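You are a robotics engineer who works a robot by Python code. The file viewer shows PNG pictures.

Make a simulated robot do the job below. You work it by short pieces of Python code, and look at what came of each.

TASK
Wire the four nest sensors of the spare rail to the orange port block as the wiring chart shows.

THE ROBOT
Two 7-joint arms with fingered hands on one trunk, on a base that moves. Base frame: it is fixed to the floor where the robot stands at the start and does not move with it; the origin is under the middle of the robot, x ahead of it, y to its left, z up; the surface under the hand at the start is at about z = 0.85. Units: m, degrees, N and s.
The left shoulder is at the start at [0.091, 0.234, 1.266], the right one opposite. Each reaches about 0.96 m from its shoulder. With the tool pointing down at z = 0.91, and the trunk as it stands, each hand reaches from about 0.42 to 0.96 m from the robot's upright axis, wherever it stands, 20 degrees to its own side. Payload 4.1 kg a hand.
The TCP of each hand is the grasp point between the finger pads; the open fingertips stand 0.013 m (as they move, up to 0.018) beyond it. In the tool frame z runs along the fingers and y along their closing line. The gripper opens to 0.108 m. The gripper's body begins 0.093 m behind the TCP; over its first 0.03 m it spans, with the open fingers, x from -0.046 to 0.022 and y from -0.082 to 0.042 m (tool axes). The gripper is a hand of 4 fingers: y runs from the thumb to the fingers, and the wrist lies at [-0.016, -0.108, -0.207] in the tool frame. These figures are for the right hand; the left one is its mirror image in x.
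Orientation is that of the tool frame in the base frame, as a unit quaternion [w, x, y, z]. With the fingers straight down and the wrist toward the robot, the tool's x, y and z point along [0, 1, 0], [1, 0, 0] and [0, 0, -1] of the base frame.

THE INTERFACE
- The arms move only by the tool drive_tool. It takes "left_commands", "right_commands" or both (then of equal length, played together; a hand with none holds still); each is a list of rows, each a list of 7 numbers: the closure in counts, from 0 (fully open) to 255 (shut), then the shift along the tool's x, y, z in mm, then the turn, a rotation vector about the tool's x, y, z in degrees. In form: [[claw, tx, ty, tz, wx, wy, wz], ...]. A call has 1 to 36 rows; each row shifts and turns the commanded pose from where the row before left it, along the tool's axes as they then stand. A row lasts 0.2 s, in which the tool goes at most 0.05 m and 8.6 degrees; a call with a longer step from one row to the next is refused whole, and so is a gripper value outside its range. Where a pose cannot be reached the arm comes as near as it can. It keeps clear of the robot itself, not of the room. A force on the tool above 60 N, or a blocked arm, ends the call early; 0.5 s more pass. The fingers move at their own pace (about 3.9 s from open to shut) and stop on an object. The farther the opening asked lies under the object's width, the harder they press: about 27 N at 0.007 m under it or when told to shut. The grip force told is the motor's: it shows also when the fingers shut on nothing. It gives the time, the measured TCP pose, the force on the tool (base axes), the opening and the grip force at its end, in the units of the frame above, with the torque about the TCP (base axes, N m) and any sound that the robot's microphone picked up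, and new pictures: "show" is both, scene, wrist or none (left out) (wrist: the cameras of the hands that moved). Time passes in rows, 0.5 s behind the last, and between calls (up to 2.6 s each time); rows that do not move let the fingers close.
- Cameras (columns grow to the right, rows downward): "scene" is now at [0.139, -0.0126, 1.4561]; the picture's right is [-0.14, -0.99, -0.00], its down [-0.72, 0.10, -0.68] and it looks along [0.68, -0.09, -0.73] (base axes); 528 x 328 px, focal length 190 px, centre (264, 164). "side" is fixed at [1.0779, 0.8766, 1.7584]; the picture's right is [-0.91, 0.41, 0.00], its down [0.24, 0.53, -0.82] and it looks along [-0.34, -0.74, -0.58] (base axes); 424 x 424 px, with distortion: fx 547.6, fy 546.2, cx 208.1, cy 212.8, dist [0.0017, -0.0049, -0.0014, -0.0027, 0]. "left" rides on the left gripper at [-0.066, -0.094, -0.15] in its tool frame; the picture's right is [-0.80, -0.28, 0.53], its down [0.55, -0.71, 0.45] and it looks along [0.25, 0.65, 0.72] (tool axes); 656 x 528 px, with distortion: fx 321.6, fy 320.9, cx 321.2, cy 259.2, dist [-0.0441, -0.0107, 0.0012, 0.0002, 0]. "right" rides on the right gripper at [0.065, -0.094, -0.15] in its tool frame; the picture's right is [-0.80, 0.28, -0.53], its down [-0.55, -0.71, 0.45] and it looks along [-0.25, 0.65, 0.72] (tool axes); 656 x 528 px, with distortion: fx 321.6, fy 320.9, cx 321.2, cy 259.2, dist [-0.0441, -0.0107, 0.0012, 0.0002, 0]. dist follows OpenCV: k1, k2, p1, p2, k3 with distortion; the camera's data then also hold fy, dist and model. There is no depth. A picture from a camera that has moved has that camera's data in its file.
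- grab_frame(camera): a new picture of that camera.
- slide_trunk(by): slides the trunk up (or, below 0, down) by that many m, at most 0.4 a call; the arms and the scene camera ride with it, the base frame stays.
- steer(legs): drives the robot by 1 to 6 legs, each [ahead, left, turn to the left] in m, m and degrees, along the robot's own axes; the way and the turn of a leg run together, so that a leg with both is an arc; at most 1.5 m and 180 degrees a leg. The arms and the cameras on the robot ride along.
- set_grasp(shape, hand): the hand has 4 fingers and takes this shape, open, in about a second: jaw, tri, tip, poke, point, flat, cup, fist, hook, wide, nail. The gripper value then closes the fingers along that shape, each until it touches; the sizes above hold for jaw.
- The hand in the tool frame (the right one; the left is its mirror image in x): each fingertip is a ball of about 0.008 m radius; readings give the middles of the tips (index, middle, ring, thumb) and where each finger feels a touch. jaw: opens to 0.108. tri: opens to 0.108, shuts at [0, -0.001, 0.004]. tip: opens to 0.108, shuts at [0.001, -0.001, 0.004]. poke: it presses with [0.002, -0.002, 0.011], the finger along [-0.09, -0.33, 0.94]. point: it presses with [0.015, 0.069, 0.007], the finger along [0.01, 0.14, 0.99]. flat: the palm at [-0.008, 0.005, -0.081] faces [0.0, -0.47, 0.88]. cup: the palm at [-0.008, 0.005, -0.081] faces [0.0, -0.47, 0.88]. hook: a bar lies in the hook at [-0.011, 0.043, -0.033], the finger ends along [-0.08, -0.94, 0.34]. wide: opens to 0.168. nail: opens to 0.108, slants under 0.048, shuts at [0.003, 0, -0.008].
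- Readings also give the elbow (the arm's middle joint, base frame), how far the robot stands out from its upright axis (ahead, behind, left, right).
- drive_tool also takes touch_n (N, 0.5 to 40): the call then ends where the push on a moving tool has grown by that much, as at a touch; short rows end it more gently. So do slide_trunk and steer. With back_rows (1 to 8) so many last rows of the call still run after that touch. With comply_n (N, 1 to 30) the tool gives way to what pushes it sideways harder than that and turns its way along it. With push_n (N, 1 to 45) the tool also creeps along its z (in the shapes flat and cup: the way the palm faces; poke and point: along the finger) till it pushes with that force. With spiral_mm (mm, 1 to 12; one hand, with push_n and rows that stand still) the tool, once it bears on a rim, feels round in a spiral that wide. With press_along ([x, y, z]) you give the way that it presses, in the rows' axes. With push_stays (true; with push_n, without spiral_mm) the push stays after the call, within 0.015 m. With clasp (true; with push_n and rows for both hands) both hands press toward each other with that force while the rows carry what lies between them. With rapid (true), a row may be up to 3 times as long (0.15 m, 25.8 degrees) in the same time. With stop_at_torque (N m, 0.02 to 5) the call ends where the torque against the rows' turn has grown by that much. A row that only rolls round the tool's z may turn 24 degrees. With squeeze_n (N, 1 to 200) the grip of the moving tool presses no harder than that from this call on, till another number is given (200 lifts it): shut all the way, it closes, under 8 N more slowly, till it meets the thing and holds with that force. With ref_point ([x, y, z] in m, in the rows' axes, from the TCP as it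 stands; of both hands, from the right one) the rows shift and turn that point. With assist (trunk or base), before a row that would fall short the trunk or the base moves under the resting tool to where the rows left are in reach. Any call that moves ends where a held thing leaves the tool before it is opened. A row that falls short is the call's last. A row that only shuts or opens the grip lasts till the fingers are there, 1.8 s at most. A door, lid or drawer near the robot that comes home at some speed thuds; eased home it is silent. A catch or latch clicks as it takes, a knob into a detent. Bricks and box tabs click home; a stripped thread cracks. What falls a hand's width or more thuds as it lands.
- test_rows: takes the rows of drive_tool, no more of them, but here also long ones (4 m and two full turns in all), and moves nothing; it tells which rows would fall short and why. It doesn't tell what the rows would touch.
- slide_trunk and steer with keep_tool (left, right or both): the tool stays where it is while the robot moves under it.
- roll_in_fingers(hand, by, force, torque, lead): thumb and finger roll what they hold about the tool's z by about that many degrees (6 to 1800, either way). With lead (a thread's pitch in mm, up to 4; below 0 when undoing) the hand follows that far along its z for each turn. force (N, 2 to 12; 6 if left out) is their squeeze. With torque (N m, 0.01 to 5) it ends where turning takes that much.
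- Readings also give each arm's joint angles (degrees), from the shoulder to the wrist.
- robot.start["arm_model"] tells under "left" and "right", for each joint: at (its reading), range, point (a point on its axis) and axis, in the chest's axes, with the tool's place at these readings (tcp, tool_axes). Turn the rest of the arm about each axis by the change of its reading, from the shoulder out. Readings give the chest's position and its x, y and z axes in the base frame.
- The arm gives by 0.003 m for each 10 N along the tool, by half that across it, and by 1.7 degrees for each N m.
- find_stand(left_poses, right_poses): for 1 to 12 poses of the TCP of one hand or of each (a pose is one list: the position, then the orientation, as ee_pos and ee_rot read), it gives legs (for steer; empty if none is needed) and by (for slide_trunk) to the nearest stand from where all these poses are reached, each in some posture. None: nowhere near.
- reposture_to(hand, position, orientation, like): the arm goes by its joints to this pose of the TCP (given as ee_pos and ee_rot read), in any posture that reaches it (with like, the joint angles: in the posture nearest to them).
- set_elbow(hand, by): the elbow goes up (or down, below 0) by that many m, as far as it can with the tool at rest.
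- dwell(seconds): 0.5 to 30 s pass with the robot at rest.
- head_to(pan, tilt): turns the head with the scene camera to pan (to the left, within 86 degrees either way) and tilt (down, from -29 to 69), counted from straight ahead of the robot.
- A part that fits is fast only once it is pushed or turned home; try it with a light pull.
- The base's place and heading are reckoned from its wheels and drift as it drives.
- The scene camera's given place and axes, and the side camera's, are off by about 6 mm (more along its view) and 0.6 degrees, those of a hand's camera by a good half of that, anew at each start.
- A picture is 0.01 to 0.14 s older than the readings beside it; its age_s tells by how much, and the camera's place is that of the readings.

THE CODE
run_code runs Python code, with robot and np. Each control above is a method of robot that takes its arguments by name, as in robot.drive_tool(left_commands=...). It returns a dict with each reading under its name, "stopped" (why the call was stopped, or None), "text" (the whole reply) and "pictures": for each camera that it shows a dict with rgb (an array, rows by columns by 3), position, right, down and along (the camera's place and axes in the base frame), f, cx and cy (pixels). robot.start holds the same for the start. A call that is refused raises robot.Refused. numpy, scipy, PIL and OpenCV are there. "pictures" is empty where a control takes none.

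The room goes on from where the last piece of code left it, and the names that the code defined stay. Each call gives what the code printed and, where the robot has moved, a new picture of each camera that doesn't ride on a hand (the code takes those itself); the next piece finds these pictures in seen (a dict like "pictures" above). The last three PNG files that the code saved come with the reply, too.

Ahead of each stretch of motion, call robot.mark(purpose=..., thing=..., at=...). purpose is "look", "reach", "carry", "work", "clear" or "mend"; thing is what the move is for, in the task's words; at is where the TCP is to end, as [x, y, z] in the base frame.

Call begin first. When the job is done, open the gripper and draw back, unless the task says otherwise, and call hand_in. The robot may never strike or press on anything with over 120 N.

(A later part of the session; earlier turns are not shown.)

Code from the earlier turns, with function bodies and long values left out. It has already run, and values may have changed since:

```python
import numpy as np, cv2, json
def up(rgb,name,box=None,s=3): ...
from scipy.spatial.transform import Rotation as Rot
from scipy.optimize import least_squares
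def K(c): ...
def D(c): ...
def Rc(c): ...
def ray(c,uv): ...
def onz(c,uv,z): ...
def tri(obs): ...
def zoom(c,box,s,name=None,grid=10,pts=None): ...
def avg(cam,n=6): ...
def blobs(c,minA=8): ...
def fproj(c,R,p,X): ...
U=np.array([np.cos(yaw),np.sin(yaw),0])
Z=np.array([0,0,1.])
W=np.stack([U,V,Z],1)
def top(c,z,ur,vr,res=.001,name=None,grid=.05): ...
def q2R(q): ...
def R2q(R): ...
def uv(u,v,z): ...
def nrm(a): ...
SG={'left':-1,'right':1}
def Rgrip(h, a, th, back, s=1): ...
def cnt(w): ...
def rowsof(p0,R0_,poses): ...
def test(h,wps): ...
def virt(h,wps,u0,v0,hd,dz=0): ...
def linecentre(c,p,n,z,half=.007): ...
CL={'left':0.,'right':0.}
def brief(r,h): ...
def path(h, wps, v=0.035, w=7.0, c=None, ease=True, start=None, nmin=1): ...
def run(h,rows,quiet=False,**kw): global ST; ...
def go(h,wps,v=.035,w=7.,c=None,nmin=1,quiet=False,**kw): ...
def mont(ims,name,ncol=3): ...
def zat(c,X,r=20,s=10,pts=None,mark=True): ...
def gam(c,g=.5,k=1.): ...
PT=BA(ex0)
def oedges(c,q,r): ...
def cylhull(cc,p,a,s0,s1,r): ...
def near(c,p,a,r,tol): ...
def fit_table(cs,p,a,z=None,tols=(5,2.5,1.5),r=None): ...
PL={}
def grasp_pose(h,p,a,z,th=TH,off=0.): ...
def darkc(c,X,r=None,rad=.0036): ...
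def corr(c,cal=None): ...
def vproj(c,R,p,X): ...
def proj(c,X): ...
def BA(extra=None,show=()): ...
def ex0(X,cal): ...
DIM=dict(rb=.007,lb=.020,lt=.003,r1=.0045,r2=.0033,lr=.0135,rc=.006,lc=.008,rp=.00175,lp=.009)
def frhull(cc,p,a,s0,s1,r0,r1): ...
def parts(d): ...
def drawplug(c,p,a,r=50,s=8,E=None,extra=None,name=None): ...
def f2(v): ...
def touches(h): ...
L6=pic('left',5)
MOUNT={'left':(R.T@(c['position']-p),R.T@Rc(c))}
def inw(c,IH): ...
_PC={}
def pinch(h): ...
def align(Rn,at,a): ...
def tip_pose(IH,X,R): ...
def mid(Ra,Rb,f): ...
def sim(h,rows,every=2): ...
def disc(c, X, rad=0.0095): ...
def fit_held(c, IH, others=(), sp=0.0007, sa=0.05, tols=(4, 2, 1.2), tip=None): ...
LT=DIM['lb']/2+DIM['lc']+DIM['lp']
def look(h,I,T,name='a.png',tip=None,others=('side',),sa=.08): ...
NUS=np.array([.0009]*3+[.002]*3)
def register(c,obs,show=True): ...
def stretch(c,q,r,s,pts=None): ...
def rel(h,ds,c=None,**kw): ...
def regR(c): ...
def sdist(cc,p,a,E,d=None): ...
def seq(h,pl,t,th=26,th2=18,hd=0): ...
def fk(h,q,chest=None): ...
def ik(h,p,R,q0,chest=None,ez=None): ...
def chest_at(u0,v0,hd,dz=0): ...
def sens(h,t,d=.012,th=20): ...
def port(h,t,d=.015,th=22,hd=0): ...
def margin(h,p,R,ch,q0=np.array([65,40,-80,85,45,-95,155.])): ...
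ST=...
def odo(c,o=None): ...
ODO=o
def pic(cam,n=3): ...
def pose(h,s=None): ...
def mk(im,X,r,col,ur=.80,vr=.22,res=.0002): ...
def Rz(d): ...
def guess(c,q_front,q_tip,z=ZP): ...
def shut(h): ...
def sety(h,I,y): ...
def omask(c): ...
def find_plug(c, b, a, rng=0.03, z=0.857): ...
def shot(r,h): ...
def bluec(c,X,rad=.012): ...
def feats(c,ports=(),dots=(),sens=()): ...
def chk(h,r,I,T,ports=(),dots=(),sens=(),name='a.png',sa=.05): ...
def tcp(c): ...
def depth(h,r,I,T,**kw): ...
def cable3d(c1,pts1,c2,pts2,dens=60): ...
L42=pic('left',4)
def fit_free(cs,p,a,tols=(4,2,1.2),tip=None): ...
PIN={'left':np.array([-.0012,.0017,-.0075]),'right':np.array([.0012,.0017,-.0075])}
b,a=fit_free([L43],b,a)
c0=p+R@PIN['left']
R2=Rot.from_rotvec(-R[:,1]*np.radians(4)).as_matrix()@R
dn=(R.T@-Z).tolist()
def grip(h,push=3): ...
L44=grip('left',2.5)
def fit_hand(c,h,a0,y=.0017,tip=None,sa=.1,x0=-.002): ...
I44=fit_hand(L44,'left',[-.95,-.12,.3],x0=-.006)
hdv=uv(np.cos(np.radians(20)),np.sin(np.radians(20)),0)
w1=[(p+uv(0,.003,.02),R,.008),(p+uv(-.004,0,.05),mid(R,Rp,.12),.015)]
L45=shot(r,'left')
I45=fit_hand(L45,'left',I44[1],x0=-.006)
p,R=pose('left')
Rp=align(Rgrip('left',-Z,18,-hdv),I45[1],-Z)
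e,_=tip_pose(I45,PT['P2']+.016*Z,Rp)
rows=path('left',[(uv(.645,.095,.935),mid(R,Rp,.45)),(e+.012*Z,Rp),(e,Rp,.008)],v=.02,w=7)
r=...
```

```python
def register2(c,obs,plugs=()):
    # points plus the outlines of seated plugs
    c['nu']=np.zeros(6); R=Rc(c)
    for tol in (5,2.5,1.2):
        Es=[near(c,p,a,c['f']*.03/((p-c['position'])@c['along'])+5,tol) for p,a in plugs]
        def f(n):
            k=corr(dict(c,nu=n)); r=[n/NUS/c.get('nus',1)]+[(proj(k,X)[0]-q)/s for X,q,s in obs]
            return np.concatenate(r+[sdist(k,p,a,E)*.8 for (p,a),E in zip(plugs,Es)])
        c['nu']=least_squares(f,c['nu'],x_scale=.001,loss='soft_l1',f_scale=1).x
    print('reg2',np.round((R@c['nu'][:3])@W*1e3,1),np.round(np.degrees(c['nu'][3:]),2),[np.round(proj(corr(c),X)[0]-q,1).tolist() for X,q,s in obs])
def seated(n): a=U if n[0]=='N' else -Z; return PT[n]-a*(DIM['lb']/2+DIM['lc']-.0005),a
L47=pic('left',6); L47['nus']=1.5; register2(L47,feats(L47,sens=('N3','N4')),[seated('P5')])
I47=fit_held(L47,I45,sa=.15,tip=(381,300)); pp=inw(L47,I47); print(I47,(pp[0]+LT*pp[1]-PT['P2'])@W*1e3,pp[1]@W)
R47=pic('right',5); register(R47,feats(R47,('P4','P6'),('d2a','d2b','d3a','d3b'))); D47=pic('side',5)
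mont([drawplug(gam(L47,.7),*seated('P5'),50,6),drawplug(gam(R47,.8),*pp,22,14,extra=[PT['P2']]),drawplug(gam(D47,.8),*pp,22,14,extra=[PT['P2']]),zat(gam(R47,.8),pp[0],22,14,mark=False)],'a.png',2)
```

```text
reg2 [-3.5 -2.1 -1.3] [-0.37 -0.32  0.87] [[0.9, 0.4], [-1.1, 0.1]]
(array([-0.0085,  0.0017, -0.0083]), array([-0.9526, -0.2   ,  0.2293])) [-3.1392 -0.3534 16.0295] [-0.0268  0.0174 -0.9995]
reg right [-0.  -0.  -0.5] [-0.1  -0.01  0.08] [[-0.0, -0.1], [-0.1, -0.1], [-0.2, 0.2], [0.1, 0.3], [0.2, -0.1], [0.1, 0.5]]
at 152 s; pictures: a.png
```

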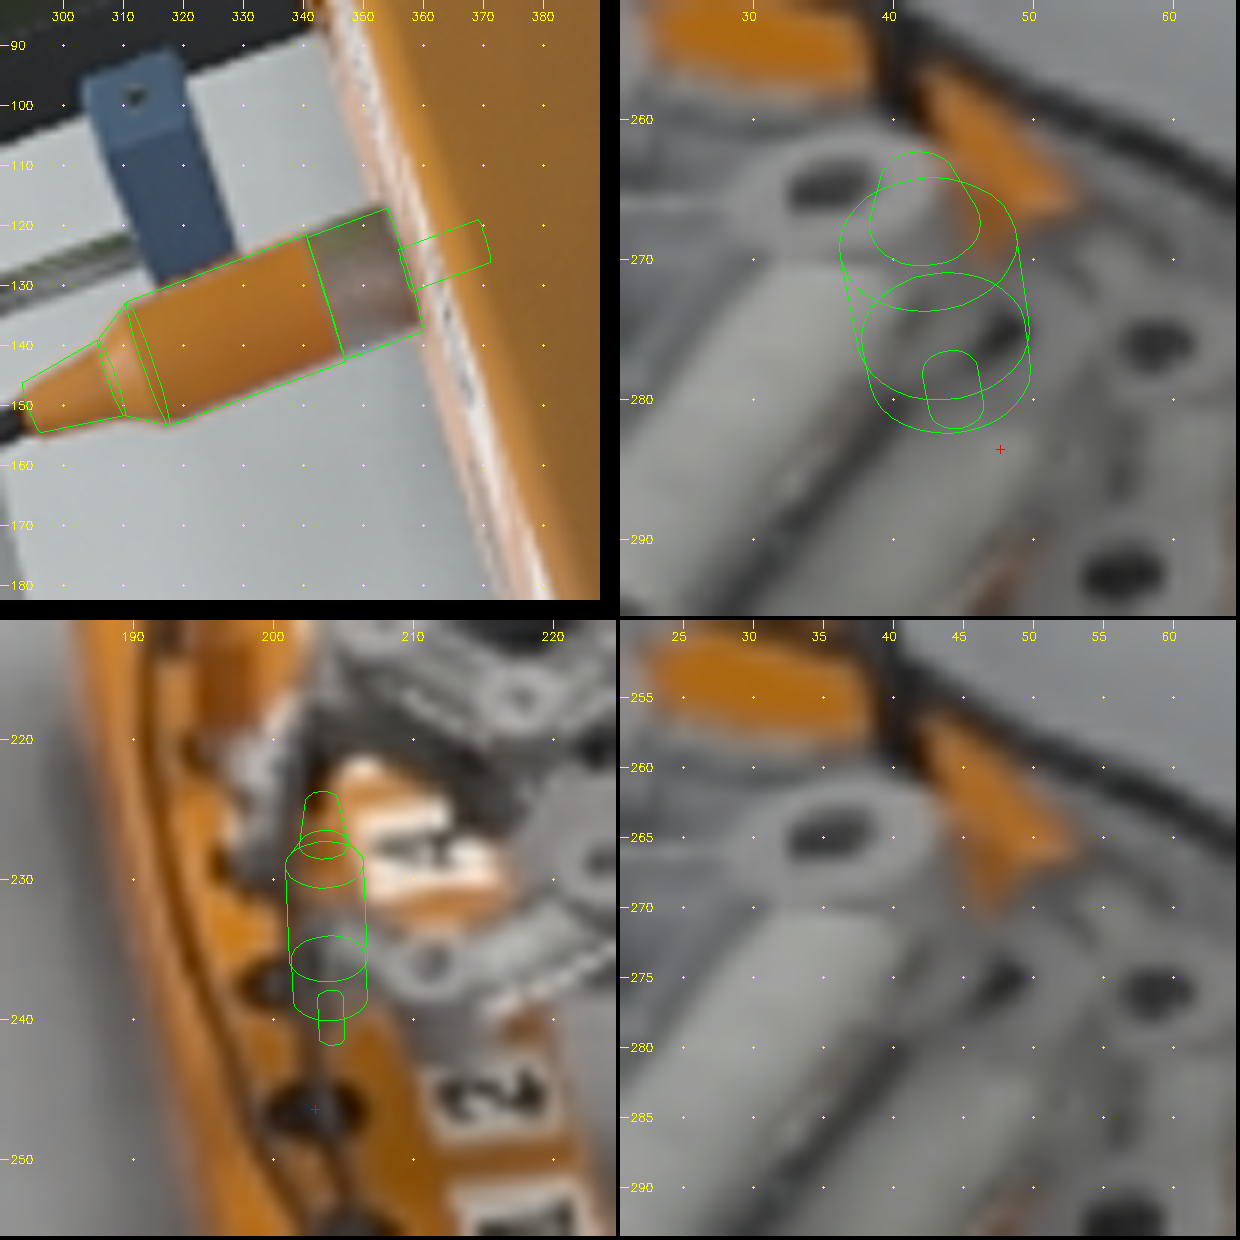

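```python
ob=feats(dict(L47,nu=np.zeros(6)),sens=('N3','N4'))+[(PT['P5'],np.array([357.3,127.8]),.4)]
register(L47,ob); L47['nus']=1.2
I47=fit_held(L47,I45,sa=.15,tip=(381,300)); pp=inw(L47,I47); print(I47,(pp[0]+LT*pp[1]-PT['P2'])@W*1e3,pp[1]@W)
BX=[uv(u,v,z) for u,v in ((.599,.1134),(.668,.1134)) for z in (.851,.866,.882)]+[uv(.599,v,.851) for v in (.05,0,-.05)]+[PT['boltBL']]
mont([zat(gam(c,.8),uv(.61,.11,.866),80,4,pts=BX) for c in (L47,L42,L45)]+[drawplug(gam(D47,.8),*pp,22,14,extra=[PT['P2']])],'a.png',2)
```

```text
reg left [-3.6 -0.6 -0.4] [-0.23  0.03 -0.06] [[0.1, 0.5], [-0.0, 0.0], [-0.1, -0.5]]
(array([-0.0085,  0.0017, -0.0083]), array([-0.9525, -0.1995,  0.2302])) [-3.3119  0.6162 15.3363] [-0.0373  0.0045 -0.9993]
at 152 s; pictures: a.png
```

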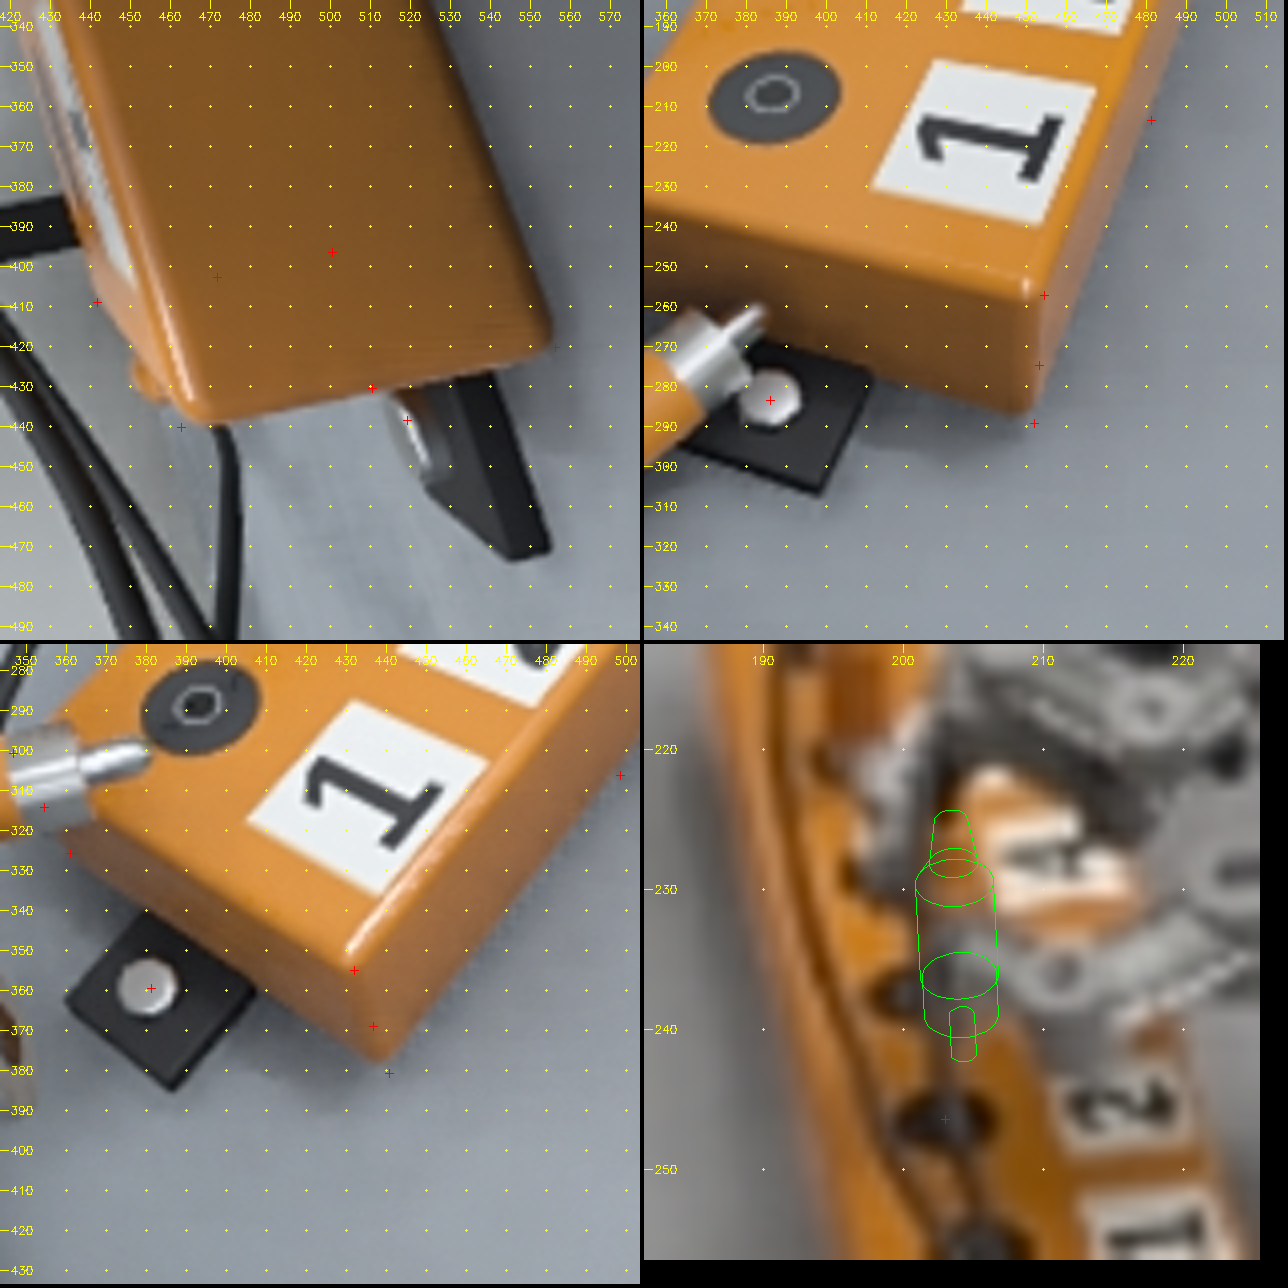

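```python
robot.mark(purpose='work',thing='plug into port 2',at=(pose('left')[0]+uv(.003,-.0006,-.024)).tolist())
r=rel('left',[(1,-.2,-2.5),(1.2,-.2,-4),(.8,-.2,-3.5),(0,0,-2.2)]+[(0,0,-1.2)]*8,touch_n=4,squeeze_n=18)
def regP(c,extra=()):
    c['nus']=1.5; c['nu']=L47['nu'].copy(); ob=feats(c,sens=('N3','N4'))
    pp=fit_free([c],*seated('P5')); q=proj(corr(c),pp[0])[0]; register(c,ob+[(P5C,q,.3)])
pp=fit_free([L47],*seated('P5')); o_,d_=ray(corr(L47),proj(corr(L47),pp[0])[0]); P5C=o_+d_*((seated('P5')[0]-o_)@d_)
L48=pic('left',4); regP(L48); I48=fit_held(L48,I47,sa=.1); pp=inw(L48,I48); print(I48,(pp[0]+LT*pp[1]-PT['P2'])@W*1e3,pp[1]@W,corr(L48)['position']@W)
mont([drawplug(gam(L48,.7),*pp,50,7,extra=[PT['P2']]),zat(gam(L48,.7),pp[0]+.008*pp[1],50,7,mark=False)],'a.png',2)
```

```text
t 154.6 stop stopped in row 9 (left hand): the force on the tool changed by as much as was asked; the commanded pose now lies on the row's line, as far along as the tool got uvz [0.6587 0.0552 0.9149] F [ 0.5072 -1.831  -0.2   ] w 0.0072 g 18.0 
  tips [[-0.0062, 0.0109, -0.0068], [0.0091, -0.0023, -0.0625], [0.0274, -0.0036, -0.0699], [-0.0019, -0.0114, -0.0084]] q [-16.8, 7.9, -13.5, 93.7, -47.0, 13.0, -22.4]
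   left_touch : [[-0.0046, 0.0071, -0.0087], None, None, [-0.0033, -0.0063, -0.01]]
   left joints allow a turn about the tool's z of : [200.0, -30.0]
   stopped in row 9 (left hand) : the force on the tool changed by as much as was asked; the commanded pose now lies on the row's line, as far along as the tool got
reg left [-2.7 -1.2 -0.4] [-0.22  0.   -0.  ] [[0.1, 0.3], [-0.0, 0.1], [-0.0, -0.2]]
(array([-0.0085,  0.0022, -0.0084]), array([-0.9467, -0.2083,  0.2457])) [ 1.5747 -0.7126  0.1991] [-0.0241  0.019  -0.9995] [0.4756 0.081  0.8774]
at 155 s; pictures: scene, side, a.png
```

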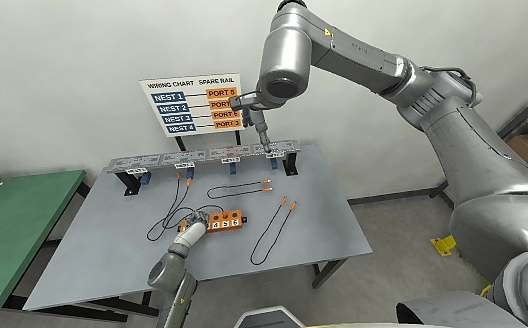

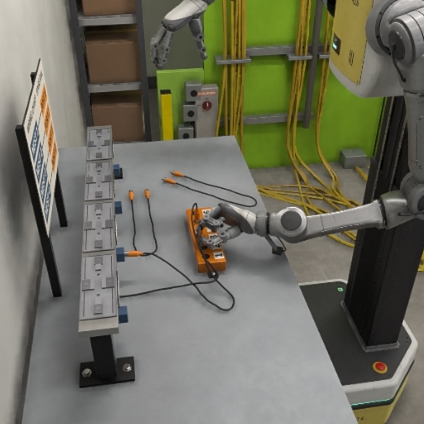

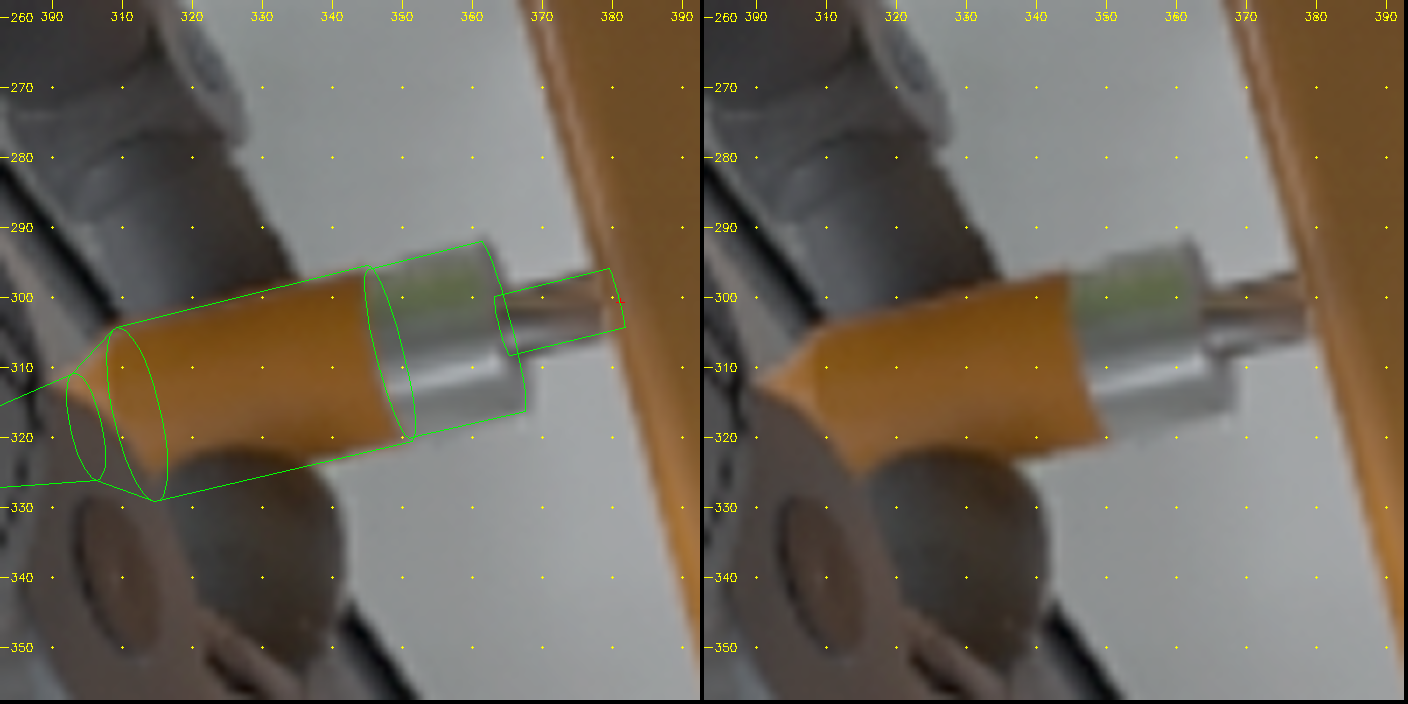

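```python
D48=pic('side',8); L48=pic('left',8); regP(L48)
for k in range(1):
    I48=fit_held(L48,I47,sa=.3); pp=inw(L48,I48); print(I48,(pp[0]+LT*pp[1]-PT['P2'])@W*1e3,pp[1]@W)
mont([drawplug(gam(D48,.7),*pp,20,15,extra=[PT['P2']]),zat(gam(D48,.7),pp[0]+.008*pp[1],20,15,mark=False),zat(gam(L48,.8),uv(.61,.11,.866),70,4,pts=BX),zat(gam(D48,.7),L48['position'],20,15)],'a.png',2)
```

```text
reg left [-2.6 -1.2 -0.4] [-0.22  0.01 -0.  ] [[0.1, 0.3], [-0.0, 0.1], [-0.0, -0.2]]
(array([-0.0085,  0.0022, -0.0084]), array([-0.9464, -0.2091,  0.2461])) [ 1.6086 -0.7064  0.2273] [-0.0241  0.02   -0.9995]
at 155 s; pictures: a.png
```

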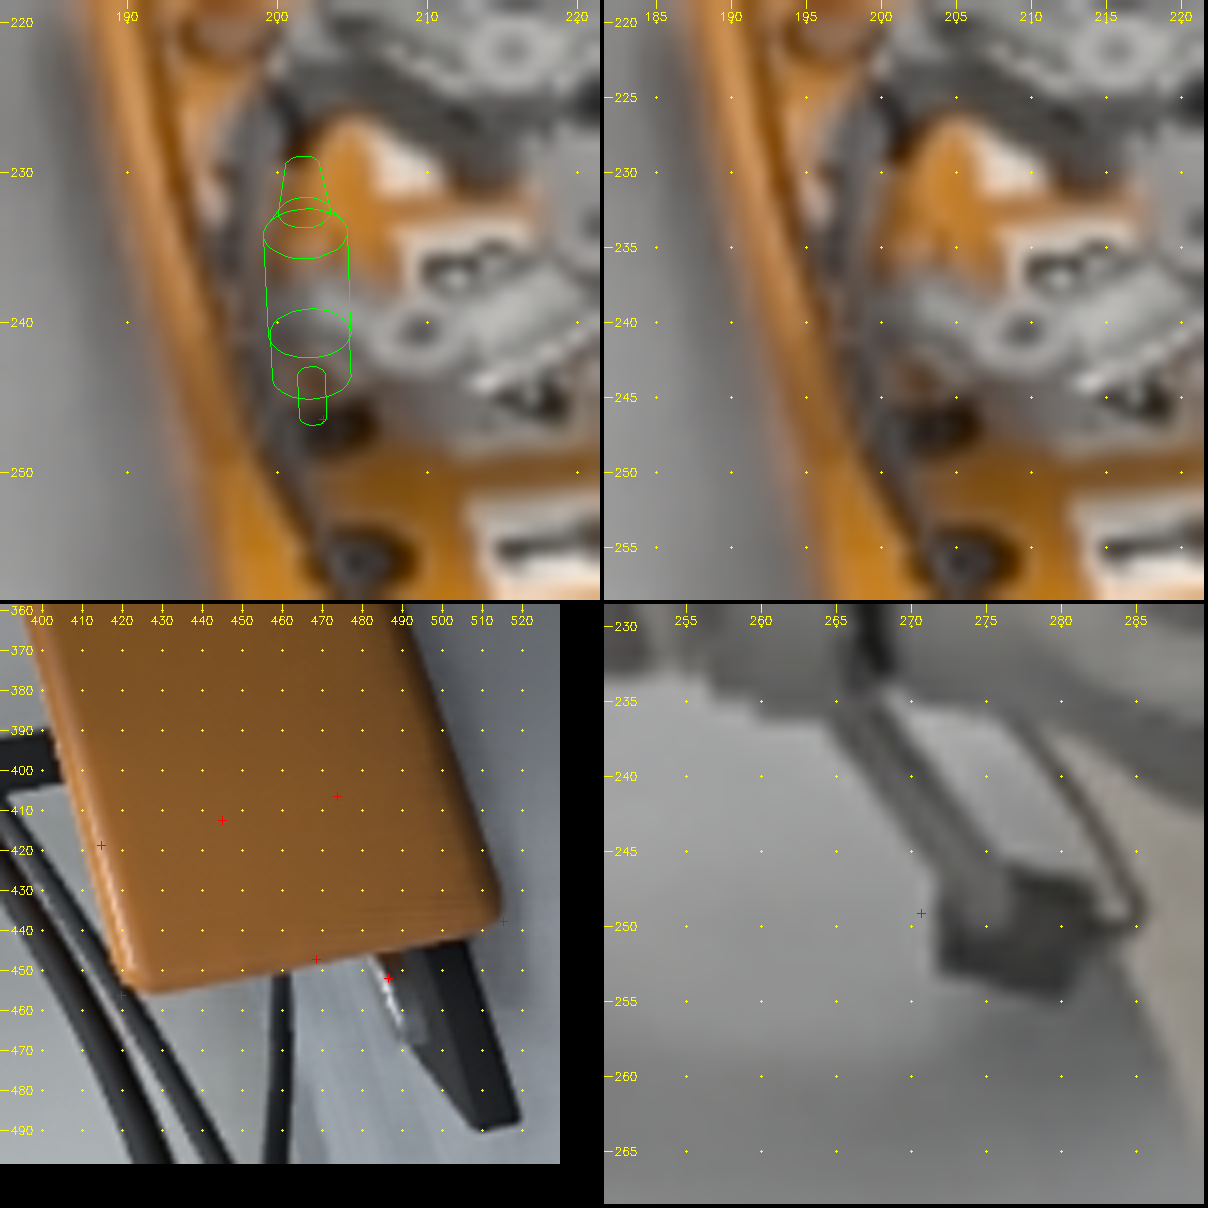

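```python
r=rel('left',[(-.4,.1,1),(-1,.3,.1),(-.3,.1,-.6)]+[(0,0,-1.1)]*7,touch_n=4.5)
L49=pic('left',4); regP(L49); I49=fit_held(L49,I48,sa=.1); pp=inw(L49,I49); off=(pp[0]+LT*pp[1]-PT['P2'])@W*1e3; print(I49,off,pp[1]@W,corr(L49)['position']@W)
mont([drawplug(gam(L49,.7),*pp,50,7,extra=[PT['P2']]),zat(gam(L49,.7),pp[0]+.008*pp[1],50,7,mark=False)],'a.png',2)
```

```text
t 156.9 stop stopped in row 9 (left hand): the force on the tool changed by as much as was asked; the commanded pose now lies on the row's line, as far along as the tool got uvz [0.6574 0.058  0.9129] F [0.2266 2.5532 1.4   ] w 0.0085 g 18.0 
  tips [[-0.0025, 0.0108, -0.0076], [0.0091, -0.0023, -0.0625], [0.0274, -0.0036, -0.0699], [-0.0019, -0.0112, -0.009]] q [-17.0, 7.8, -13.3, 93.4, -47.1, 13.4, -23.0]
   left_touch : [[-0.0032, 0.0073, -0.0086], None, None, [-0.0033, -0.0067, -0.011]]
   left joints allow a turn about the tool's z of : [200.0, -30.0]
   stopped in row 9 (left hand) : the force on the tool changed by as much as was asked; the commanded pose now lies on the row's line, as far along as the tool got
reg left [-2.  -1.1 -0.4] [-0.31  0.02 -0.01] [[0.1, 0.3], [-0.0, 0.1], [-0.0, -0.2]]
(array([-0.0081,  0.0029, -0.0089]), array([-0.9519, -0.1549,  0.2644])) [-0.1697  0.5724 -2.4019] [ 0.0086 -0.018  -0.9998] [0.473  0.0844 0.8746]
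at 157 s; pictures: scene, side, a.png
```

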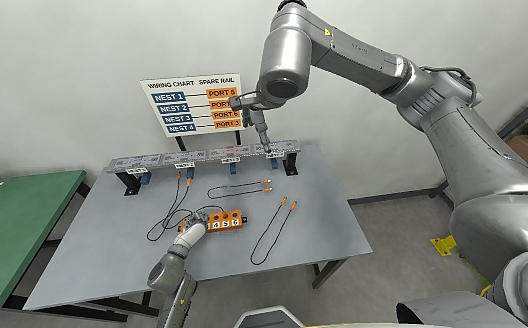

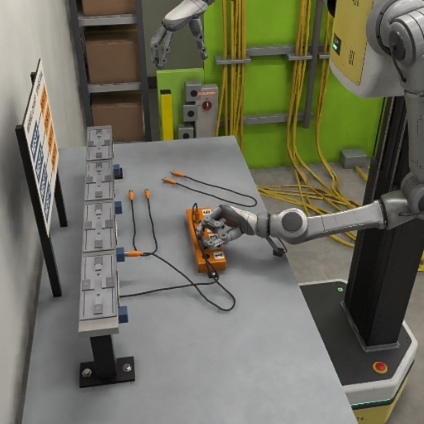

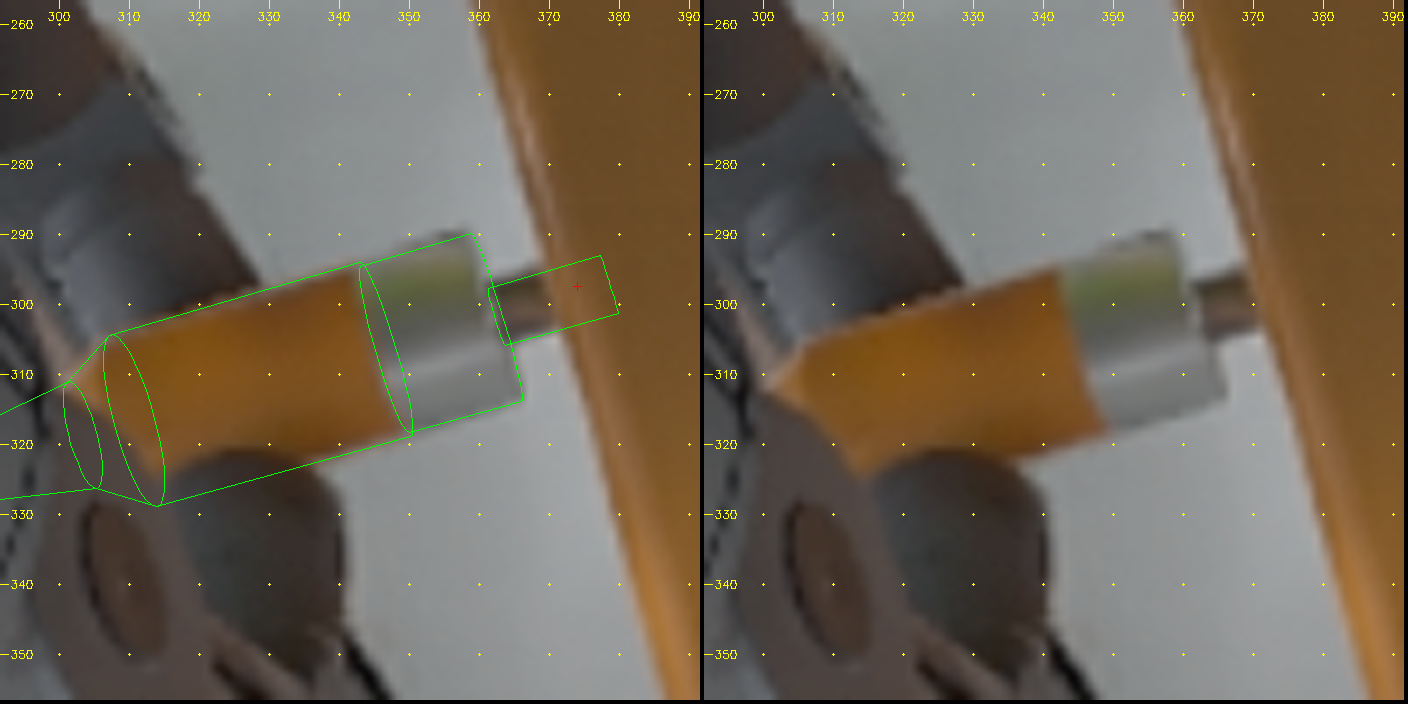

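```python
p,R=tcp(L49); c0=p+R@PIN['left']; d=nrm((c0-L49['position'])*[1,1,0]); ax=np.cross(Z,d)
ps=[]
for k in range(1,12):
    Rk=Rot.from_rotvec(ax*np.radians(1.3*k/11)).as_matrix()@R; ps.append((c0-.00118*k*Z-Rk@PIN['left'],Rk,255))
print((ps[-1][0]+ps[-1][1]@MOUNT['left'][0])@W)
r=run('left',rowsof(p,R,ps),touch_n=18,squeeze_n=20)
L50=pic('left',3); regP(L50); I50=fit_held(L50,I49,sa=.1); pp=inw(L50,I50); off=(pp[0]+LT*pp[1]-PT['P2'])@W*1e3; print(I50,off,pp[1]@W,corr(L50)['position']@W,r['left_wrist_torque'])
mont([drawplug(gam(L50,.7),*pp,50,7,extra=[PT['P2']]),zat(gam(L50,.7),pp[0]+.008*pp[1],50,7,mark=False)],'a.png',2)
```

```text
[0.4714 0.0857 0.865 ]
t 159.7 stop None uvz [0.6577 0.056  0.9056] F [ 0.9279  2.6437 12.9   ] w 0.0082 g 19.9 
  tips [[-0.0048, 0.0103, -0.0081], [0.0091, -0.0023, -0.0625], [0.0274, -0.0036, -0.0699], [-0.0019, -0.0112, -0.009]] q [-16.6, 7.9, -13.5, 92.2, -47.0, 13.5, -23.1]
   left_touch : [[-0.0041, 0.007, -0.0087], None, None, [-0.0031, -0.0052, -0.0106]]
   left joints allow a turn about the tool's z of : [200.0, -30.0]
   heard : snap
reg left [-3.4 -1.1 -0.2] [-0.19  0.06  0.04] [[0.1, 0.4], [0.0, 0.0], [-0.1, -0.3]]
(array([-0.0072,  0.0028, -0.0092]), array([-0.9348, -0.1702,  0.3118])) [ 1.3623 -1.0613 -8.5896] [ 0.0386  0.0155 -0.9991] [0.4736 0.0824 0.8697] [0.04, 0.14, -0.05]
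at 160 s; pictures: scene, side, a.png
```

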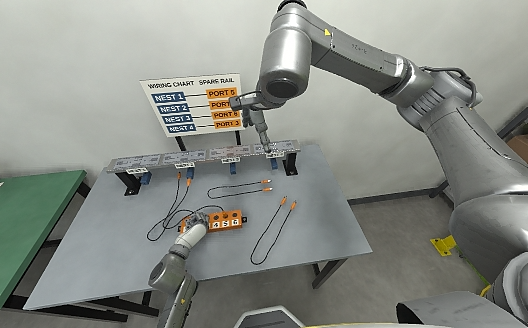

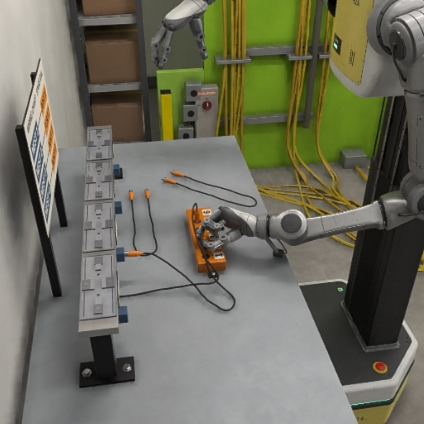

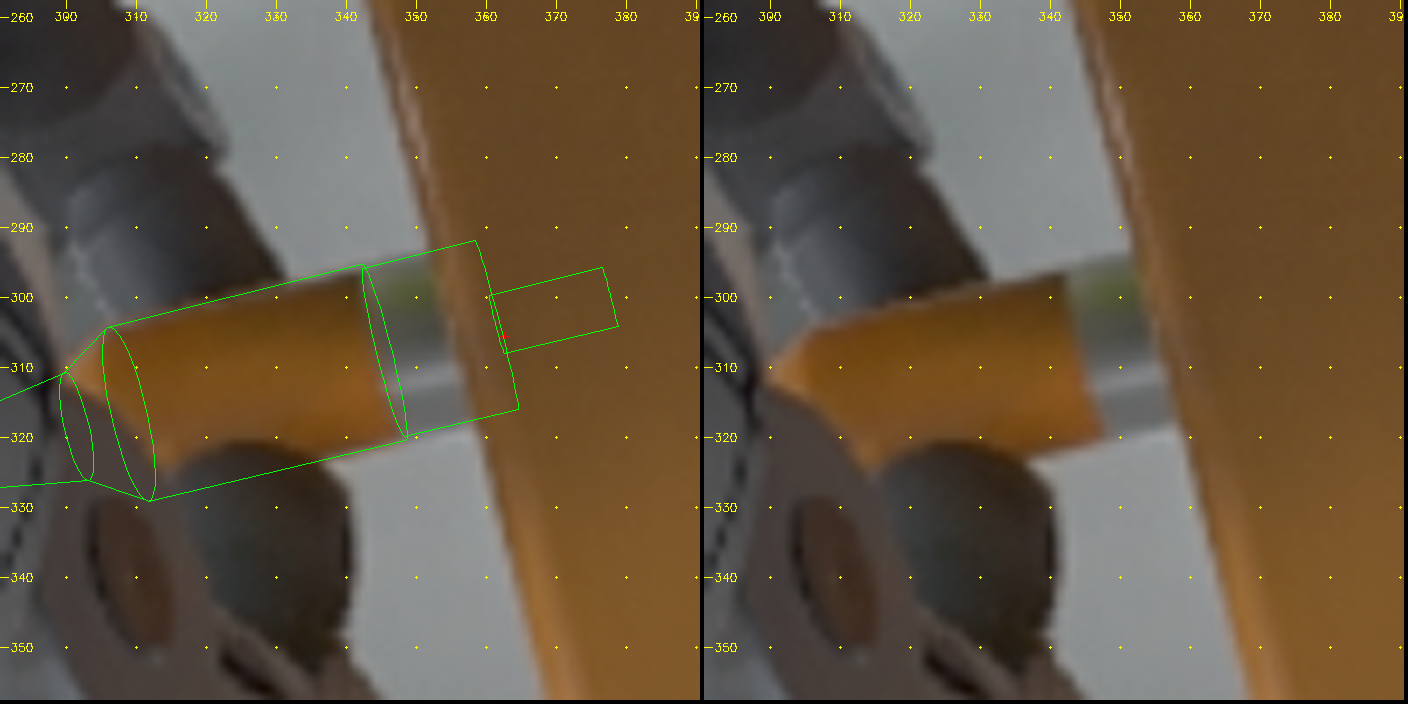

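```python
r=rel('left',[(0,.3,2.5),(0,.3,2.5),(0,0,1.7),(0,0,0),(0,0,0),(0,0,0)])
R51=pic('right',3); register(R51,feats(R51,('P4','P6'),('d2a','d2b','d3a','d3b'))); D51=pic('side',3); S51=pic('scene',3)
mont([top(c,.855,(.5,1.0),(-.4,.38),.0011) for c in (R51,D51,S51)],'a.png',2)
```

```text
t 161.3 stop None uvz [0.6571 0.0571 0.9054] F [ 1.3375 -1.0822 -3.7   ] w 0.0074 g 19.9 
  tips [[-0.0041, 0.0114, -0.008], [0.0091, -0.0023, -0.0625], [0.0274, -0.0036, -0.0699], [-0.0021, -0.0109, -0.0087]] q [-16.9, 8.3, -13.8, 92.9, -47.1, 12.9, -22.6]
   left_mean force : [1.68, -0.86, -2.32]
   left_touch : [[-0.0038, 0.0073, -0.0087], None, None, [-0.0037, -0.006, -0.01]]
   right_mean force : [-0.05, -0.16, 0.21]
   left joints allow a turn about the tool's z of : [200.0, -30.0]
reg right [ 0.1  0.1 -0.5] [-0.08 -0.01  0.05] [[-0.0, -0.1], [-0.1, -0.1], [0.0, 0.3], [0.2, 0.4], [0.1, 0.4], [-0.1, -0.4]]
at 161 s; pictures: scene, side, a.png
```

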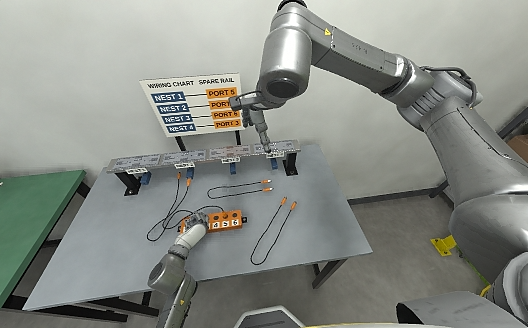

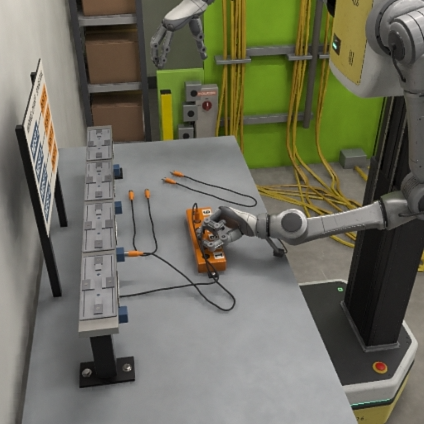

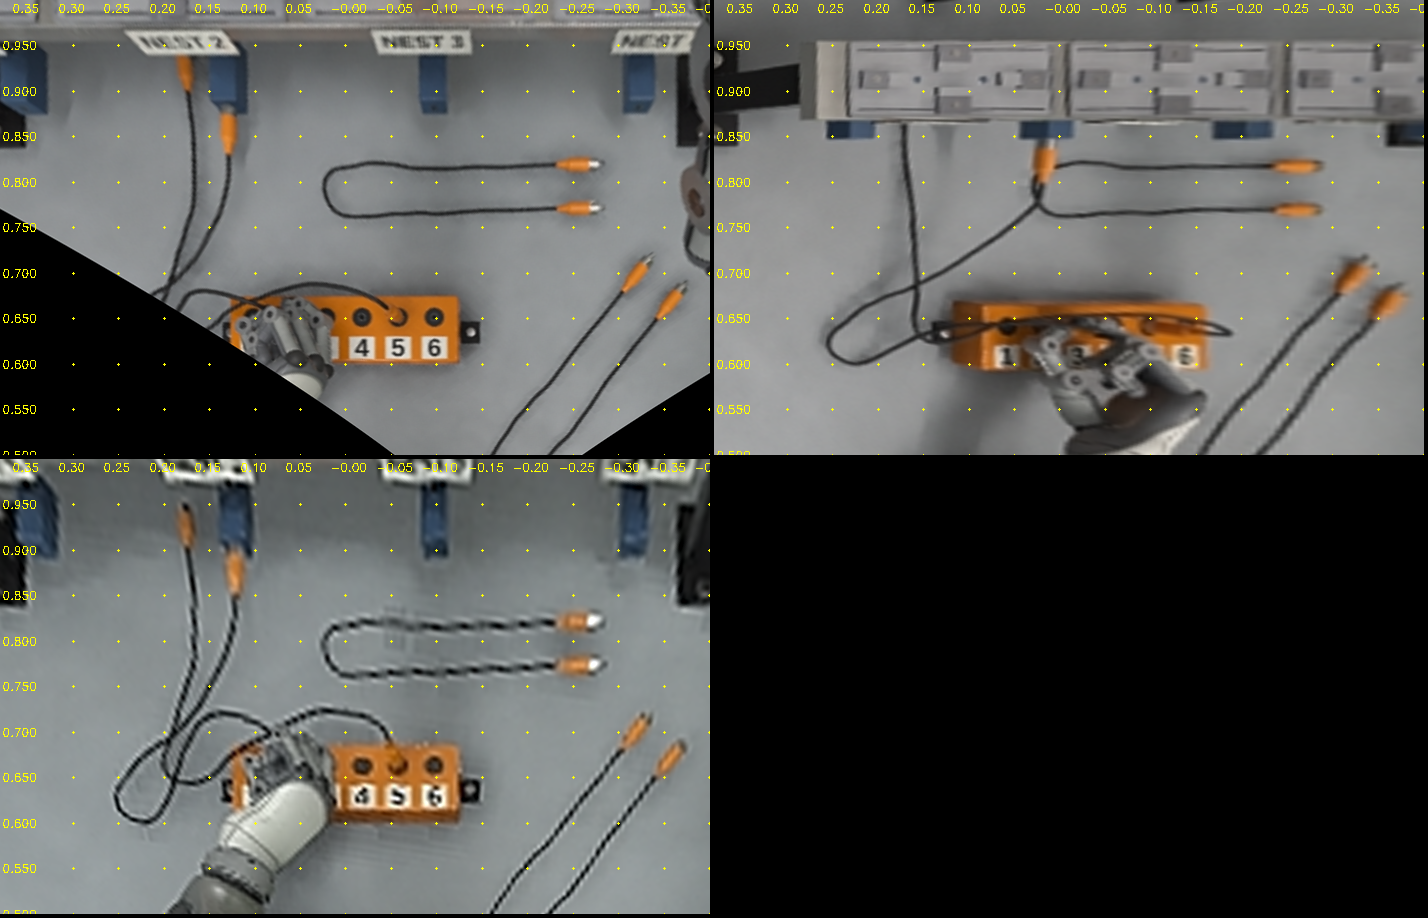

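```python
robot.mark(purpose='clear',thing='plug in port 2',at=(pose('left')[0]+uv(-.05,-.02,.02)).tolist())
r=rel('left',[(0,0,-1),(0,0,0),(0,0,0)],c=cnt(.026),quiet=True); print(r['left_width'])
for n in ('C1','C2','E1','E2'):
    PL[n]=fit_table([R51,D51],*PL[n],.8575,tols=(3,2,1.2)); print(n,PL[n][0]@W,PL[n][1]@W)
TH=11; b,a=PL['C1']; g,Rg=grasp_pose('left',b,a,.8595,th=TH)
p,R=pose('left')
wps=[(p+uv(-.035,-.012,.008),R,.015),(uv(.585,0,.945),mid(R,Rg,.15)),(uv(.63,-.19,.955),mid(R,Rg,.7)),(g+uv(-.04,0,.04),Rg),(g+uv(-.012,0,.02),Rg,.012)]
rows=path('left',wps,c=cnt(.021)); sim('left',rows,3)
e,Rn=sens('left','N3',.045,TH); e2,_=sens('left','N3',.012,TH)
print(test('left',[w[:2] for w in wps]+[(g,Rg),(uv(.77,-.18,.90),mid(Rg,Rn,.5)),(e,Rn),(e2,Rn)])['text'].split('\n')[0])
```

```text
0.0255
C1 [ 0.8182 -0.2561  0.8575] [-0.0029 -1.      0.    ]
C2 [ 0.7703 -0.2568  0.8575] [ 0.0061 -1.      0.    ]
E1 [ 0.6986 -0.3198  0.8575] [ 0.7794 -0.6266  0.    ]
E2 [ 0.6688 -0.3573  0.8575] [ 0.7802 -0.6255  0.    ]
0 tcp [0.651 0.057 0.906] cam [0.468 0.084 0.871] wrist [0.428 0.103 0.961]
3 tcp [0.607 0.028 0.926] cam [0.421 0.043 0.9  ] wrist [0.386 0.067 0.991]
6 tcp [ 0.594 -0.039  0.947] cam [ 0.407 -0.058  0.96 ] wrist [ 0.385 -0.018  1.049]
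9 tcp [ 0.611 -0.109  0.951] cam [ 0.436 -0.152  1.008] wrist [ 0.423 -0.094  1.089]
12 tcp [ 0.628 -0.178  0.954] cam [ 0.478 -0.231  1.055] wrist [ 0.468 -0.157  1.123]
15 tcp [ 0.703 -0.223  0.924] cam [ 0.582 -0.271  1.061] wrist [ 0.571 -0.187  1.114]
18 tcp [ 0.78  -0.256  0.889] cam [ 0.687 -0.292  1.049] wrist [ 0.671 -0.201  1.089]
21 tcp [ 0.804 -0.256  0.872] cam [ 0.712 -0.292  1.033] wrist [ 0.697 -0.201  1.072]
every row is in reach
every row is in reach
at 163 s; pictures: scene, side
```

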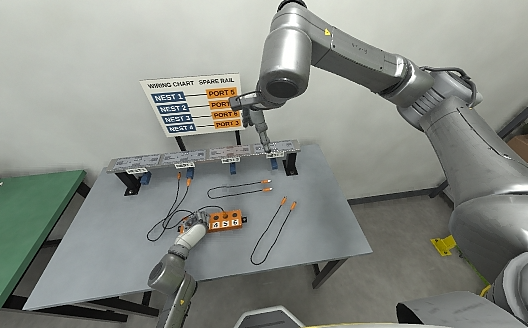

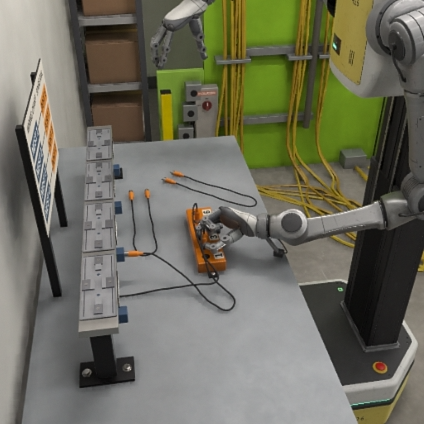

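```python
wps[-1]=(g+uv(-.012,0,.023),Rg,.012)
robot.mark(purpose='reach',thing='plug of the third cable',at=g.tolist())
r=go('left',wps,c=cnt(.022),show='wrist')
def regset(c,h,**kw):
    c['nus']=1.5; f=feats(c,**kw)
    if f: register(c,f)
    _PC[(h,ST['t'],tuple(ODO))]=tcp(c)
L52=shot(r,'left'); regset(L52,'left',sens=('N4',))
b,a,sc=find_plug(L52,*PL['C1'],rng=.012,z=.8575); p,R=tcp(L52); print(b@W,a@W,sc,(p+R@PIN['left'])@W)
zoom(L52,(0,0,656,528),2,'b.png',grid=50,pts=proj(corr(L52),np.array([PT['N4'],b,PL['C2'][0]])));
```

```text
t 168.9 stop None uvz [ 0.8059 -0.2571  0.8756] F [-0.2299  0.4552  0.2   ] w 0.0231 g 0.1 
  tips [[-0.002, 0.0187, -0.0076], [0.0086, -0.0042, -0.0508], [0.0272, -0.0088, -0.0606], [0.0002, -0.0199, -0.009]] q [36.6, -1.3, -47.3, 62.1, -0.2, -56.9, 64.4]
   left joints allow a turn about the tool's z of : [60.0, -30.0]
reg left [-0.4  0.9 -0.5] [-0.04 -0.02 -0.  ] [[-0.0, 0.0]]
[ 0.8179 -0.2549  0.8574] [ 0.0365 -0.9993  0.    ] 42.0 [ 0.807  -0.2565  0.8833]
at 169 s; pictures: scene, side, b.png
```

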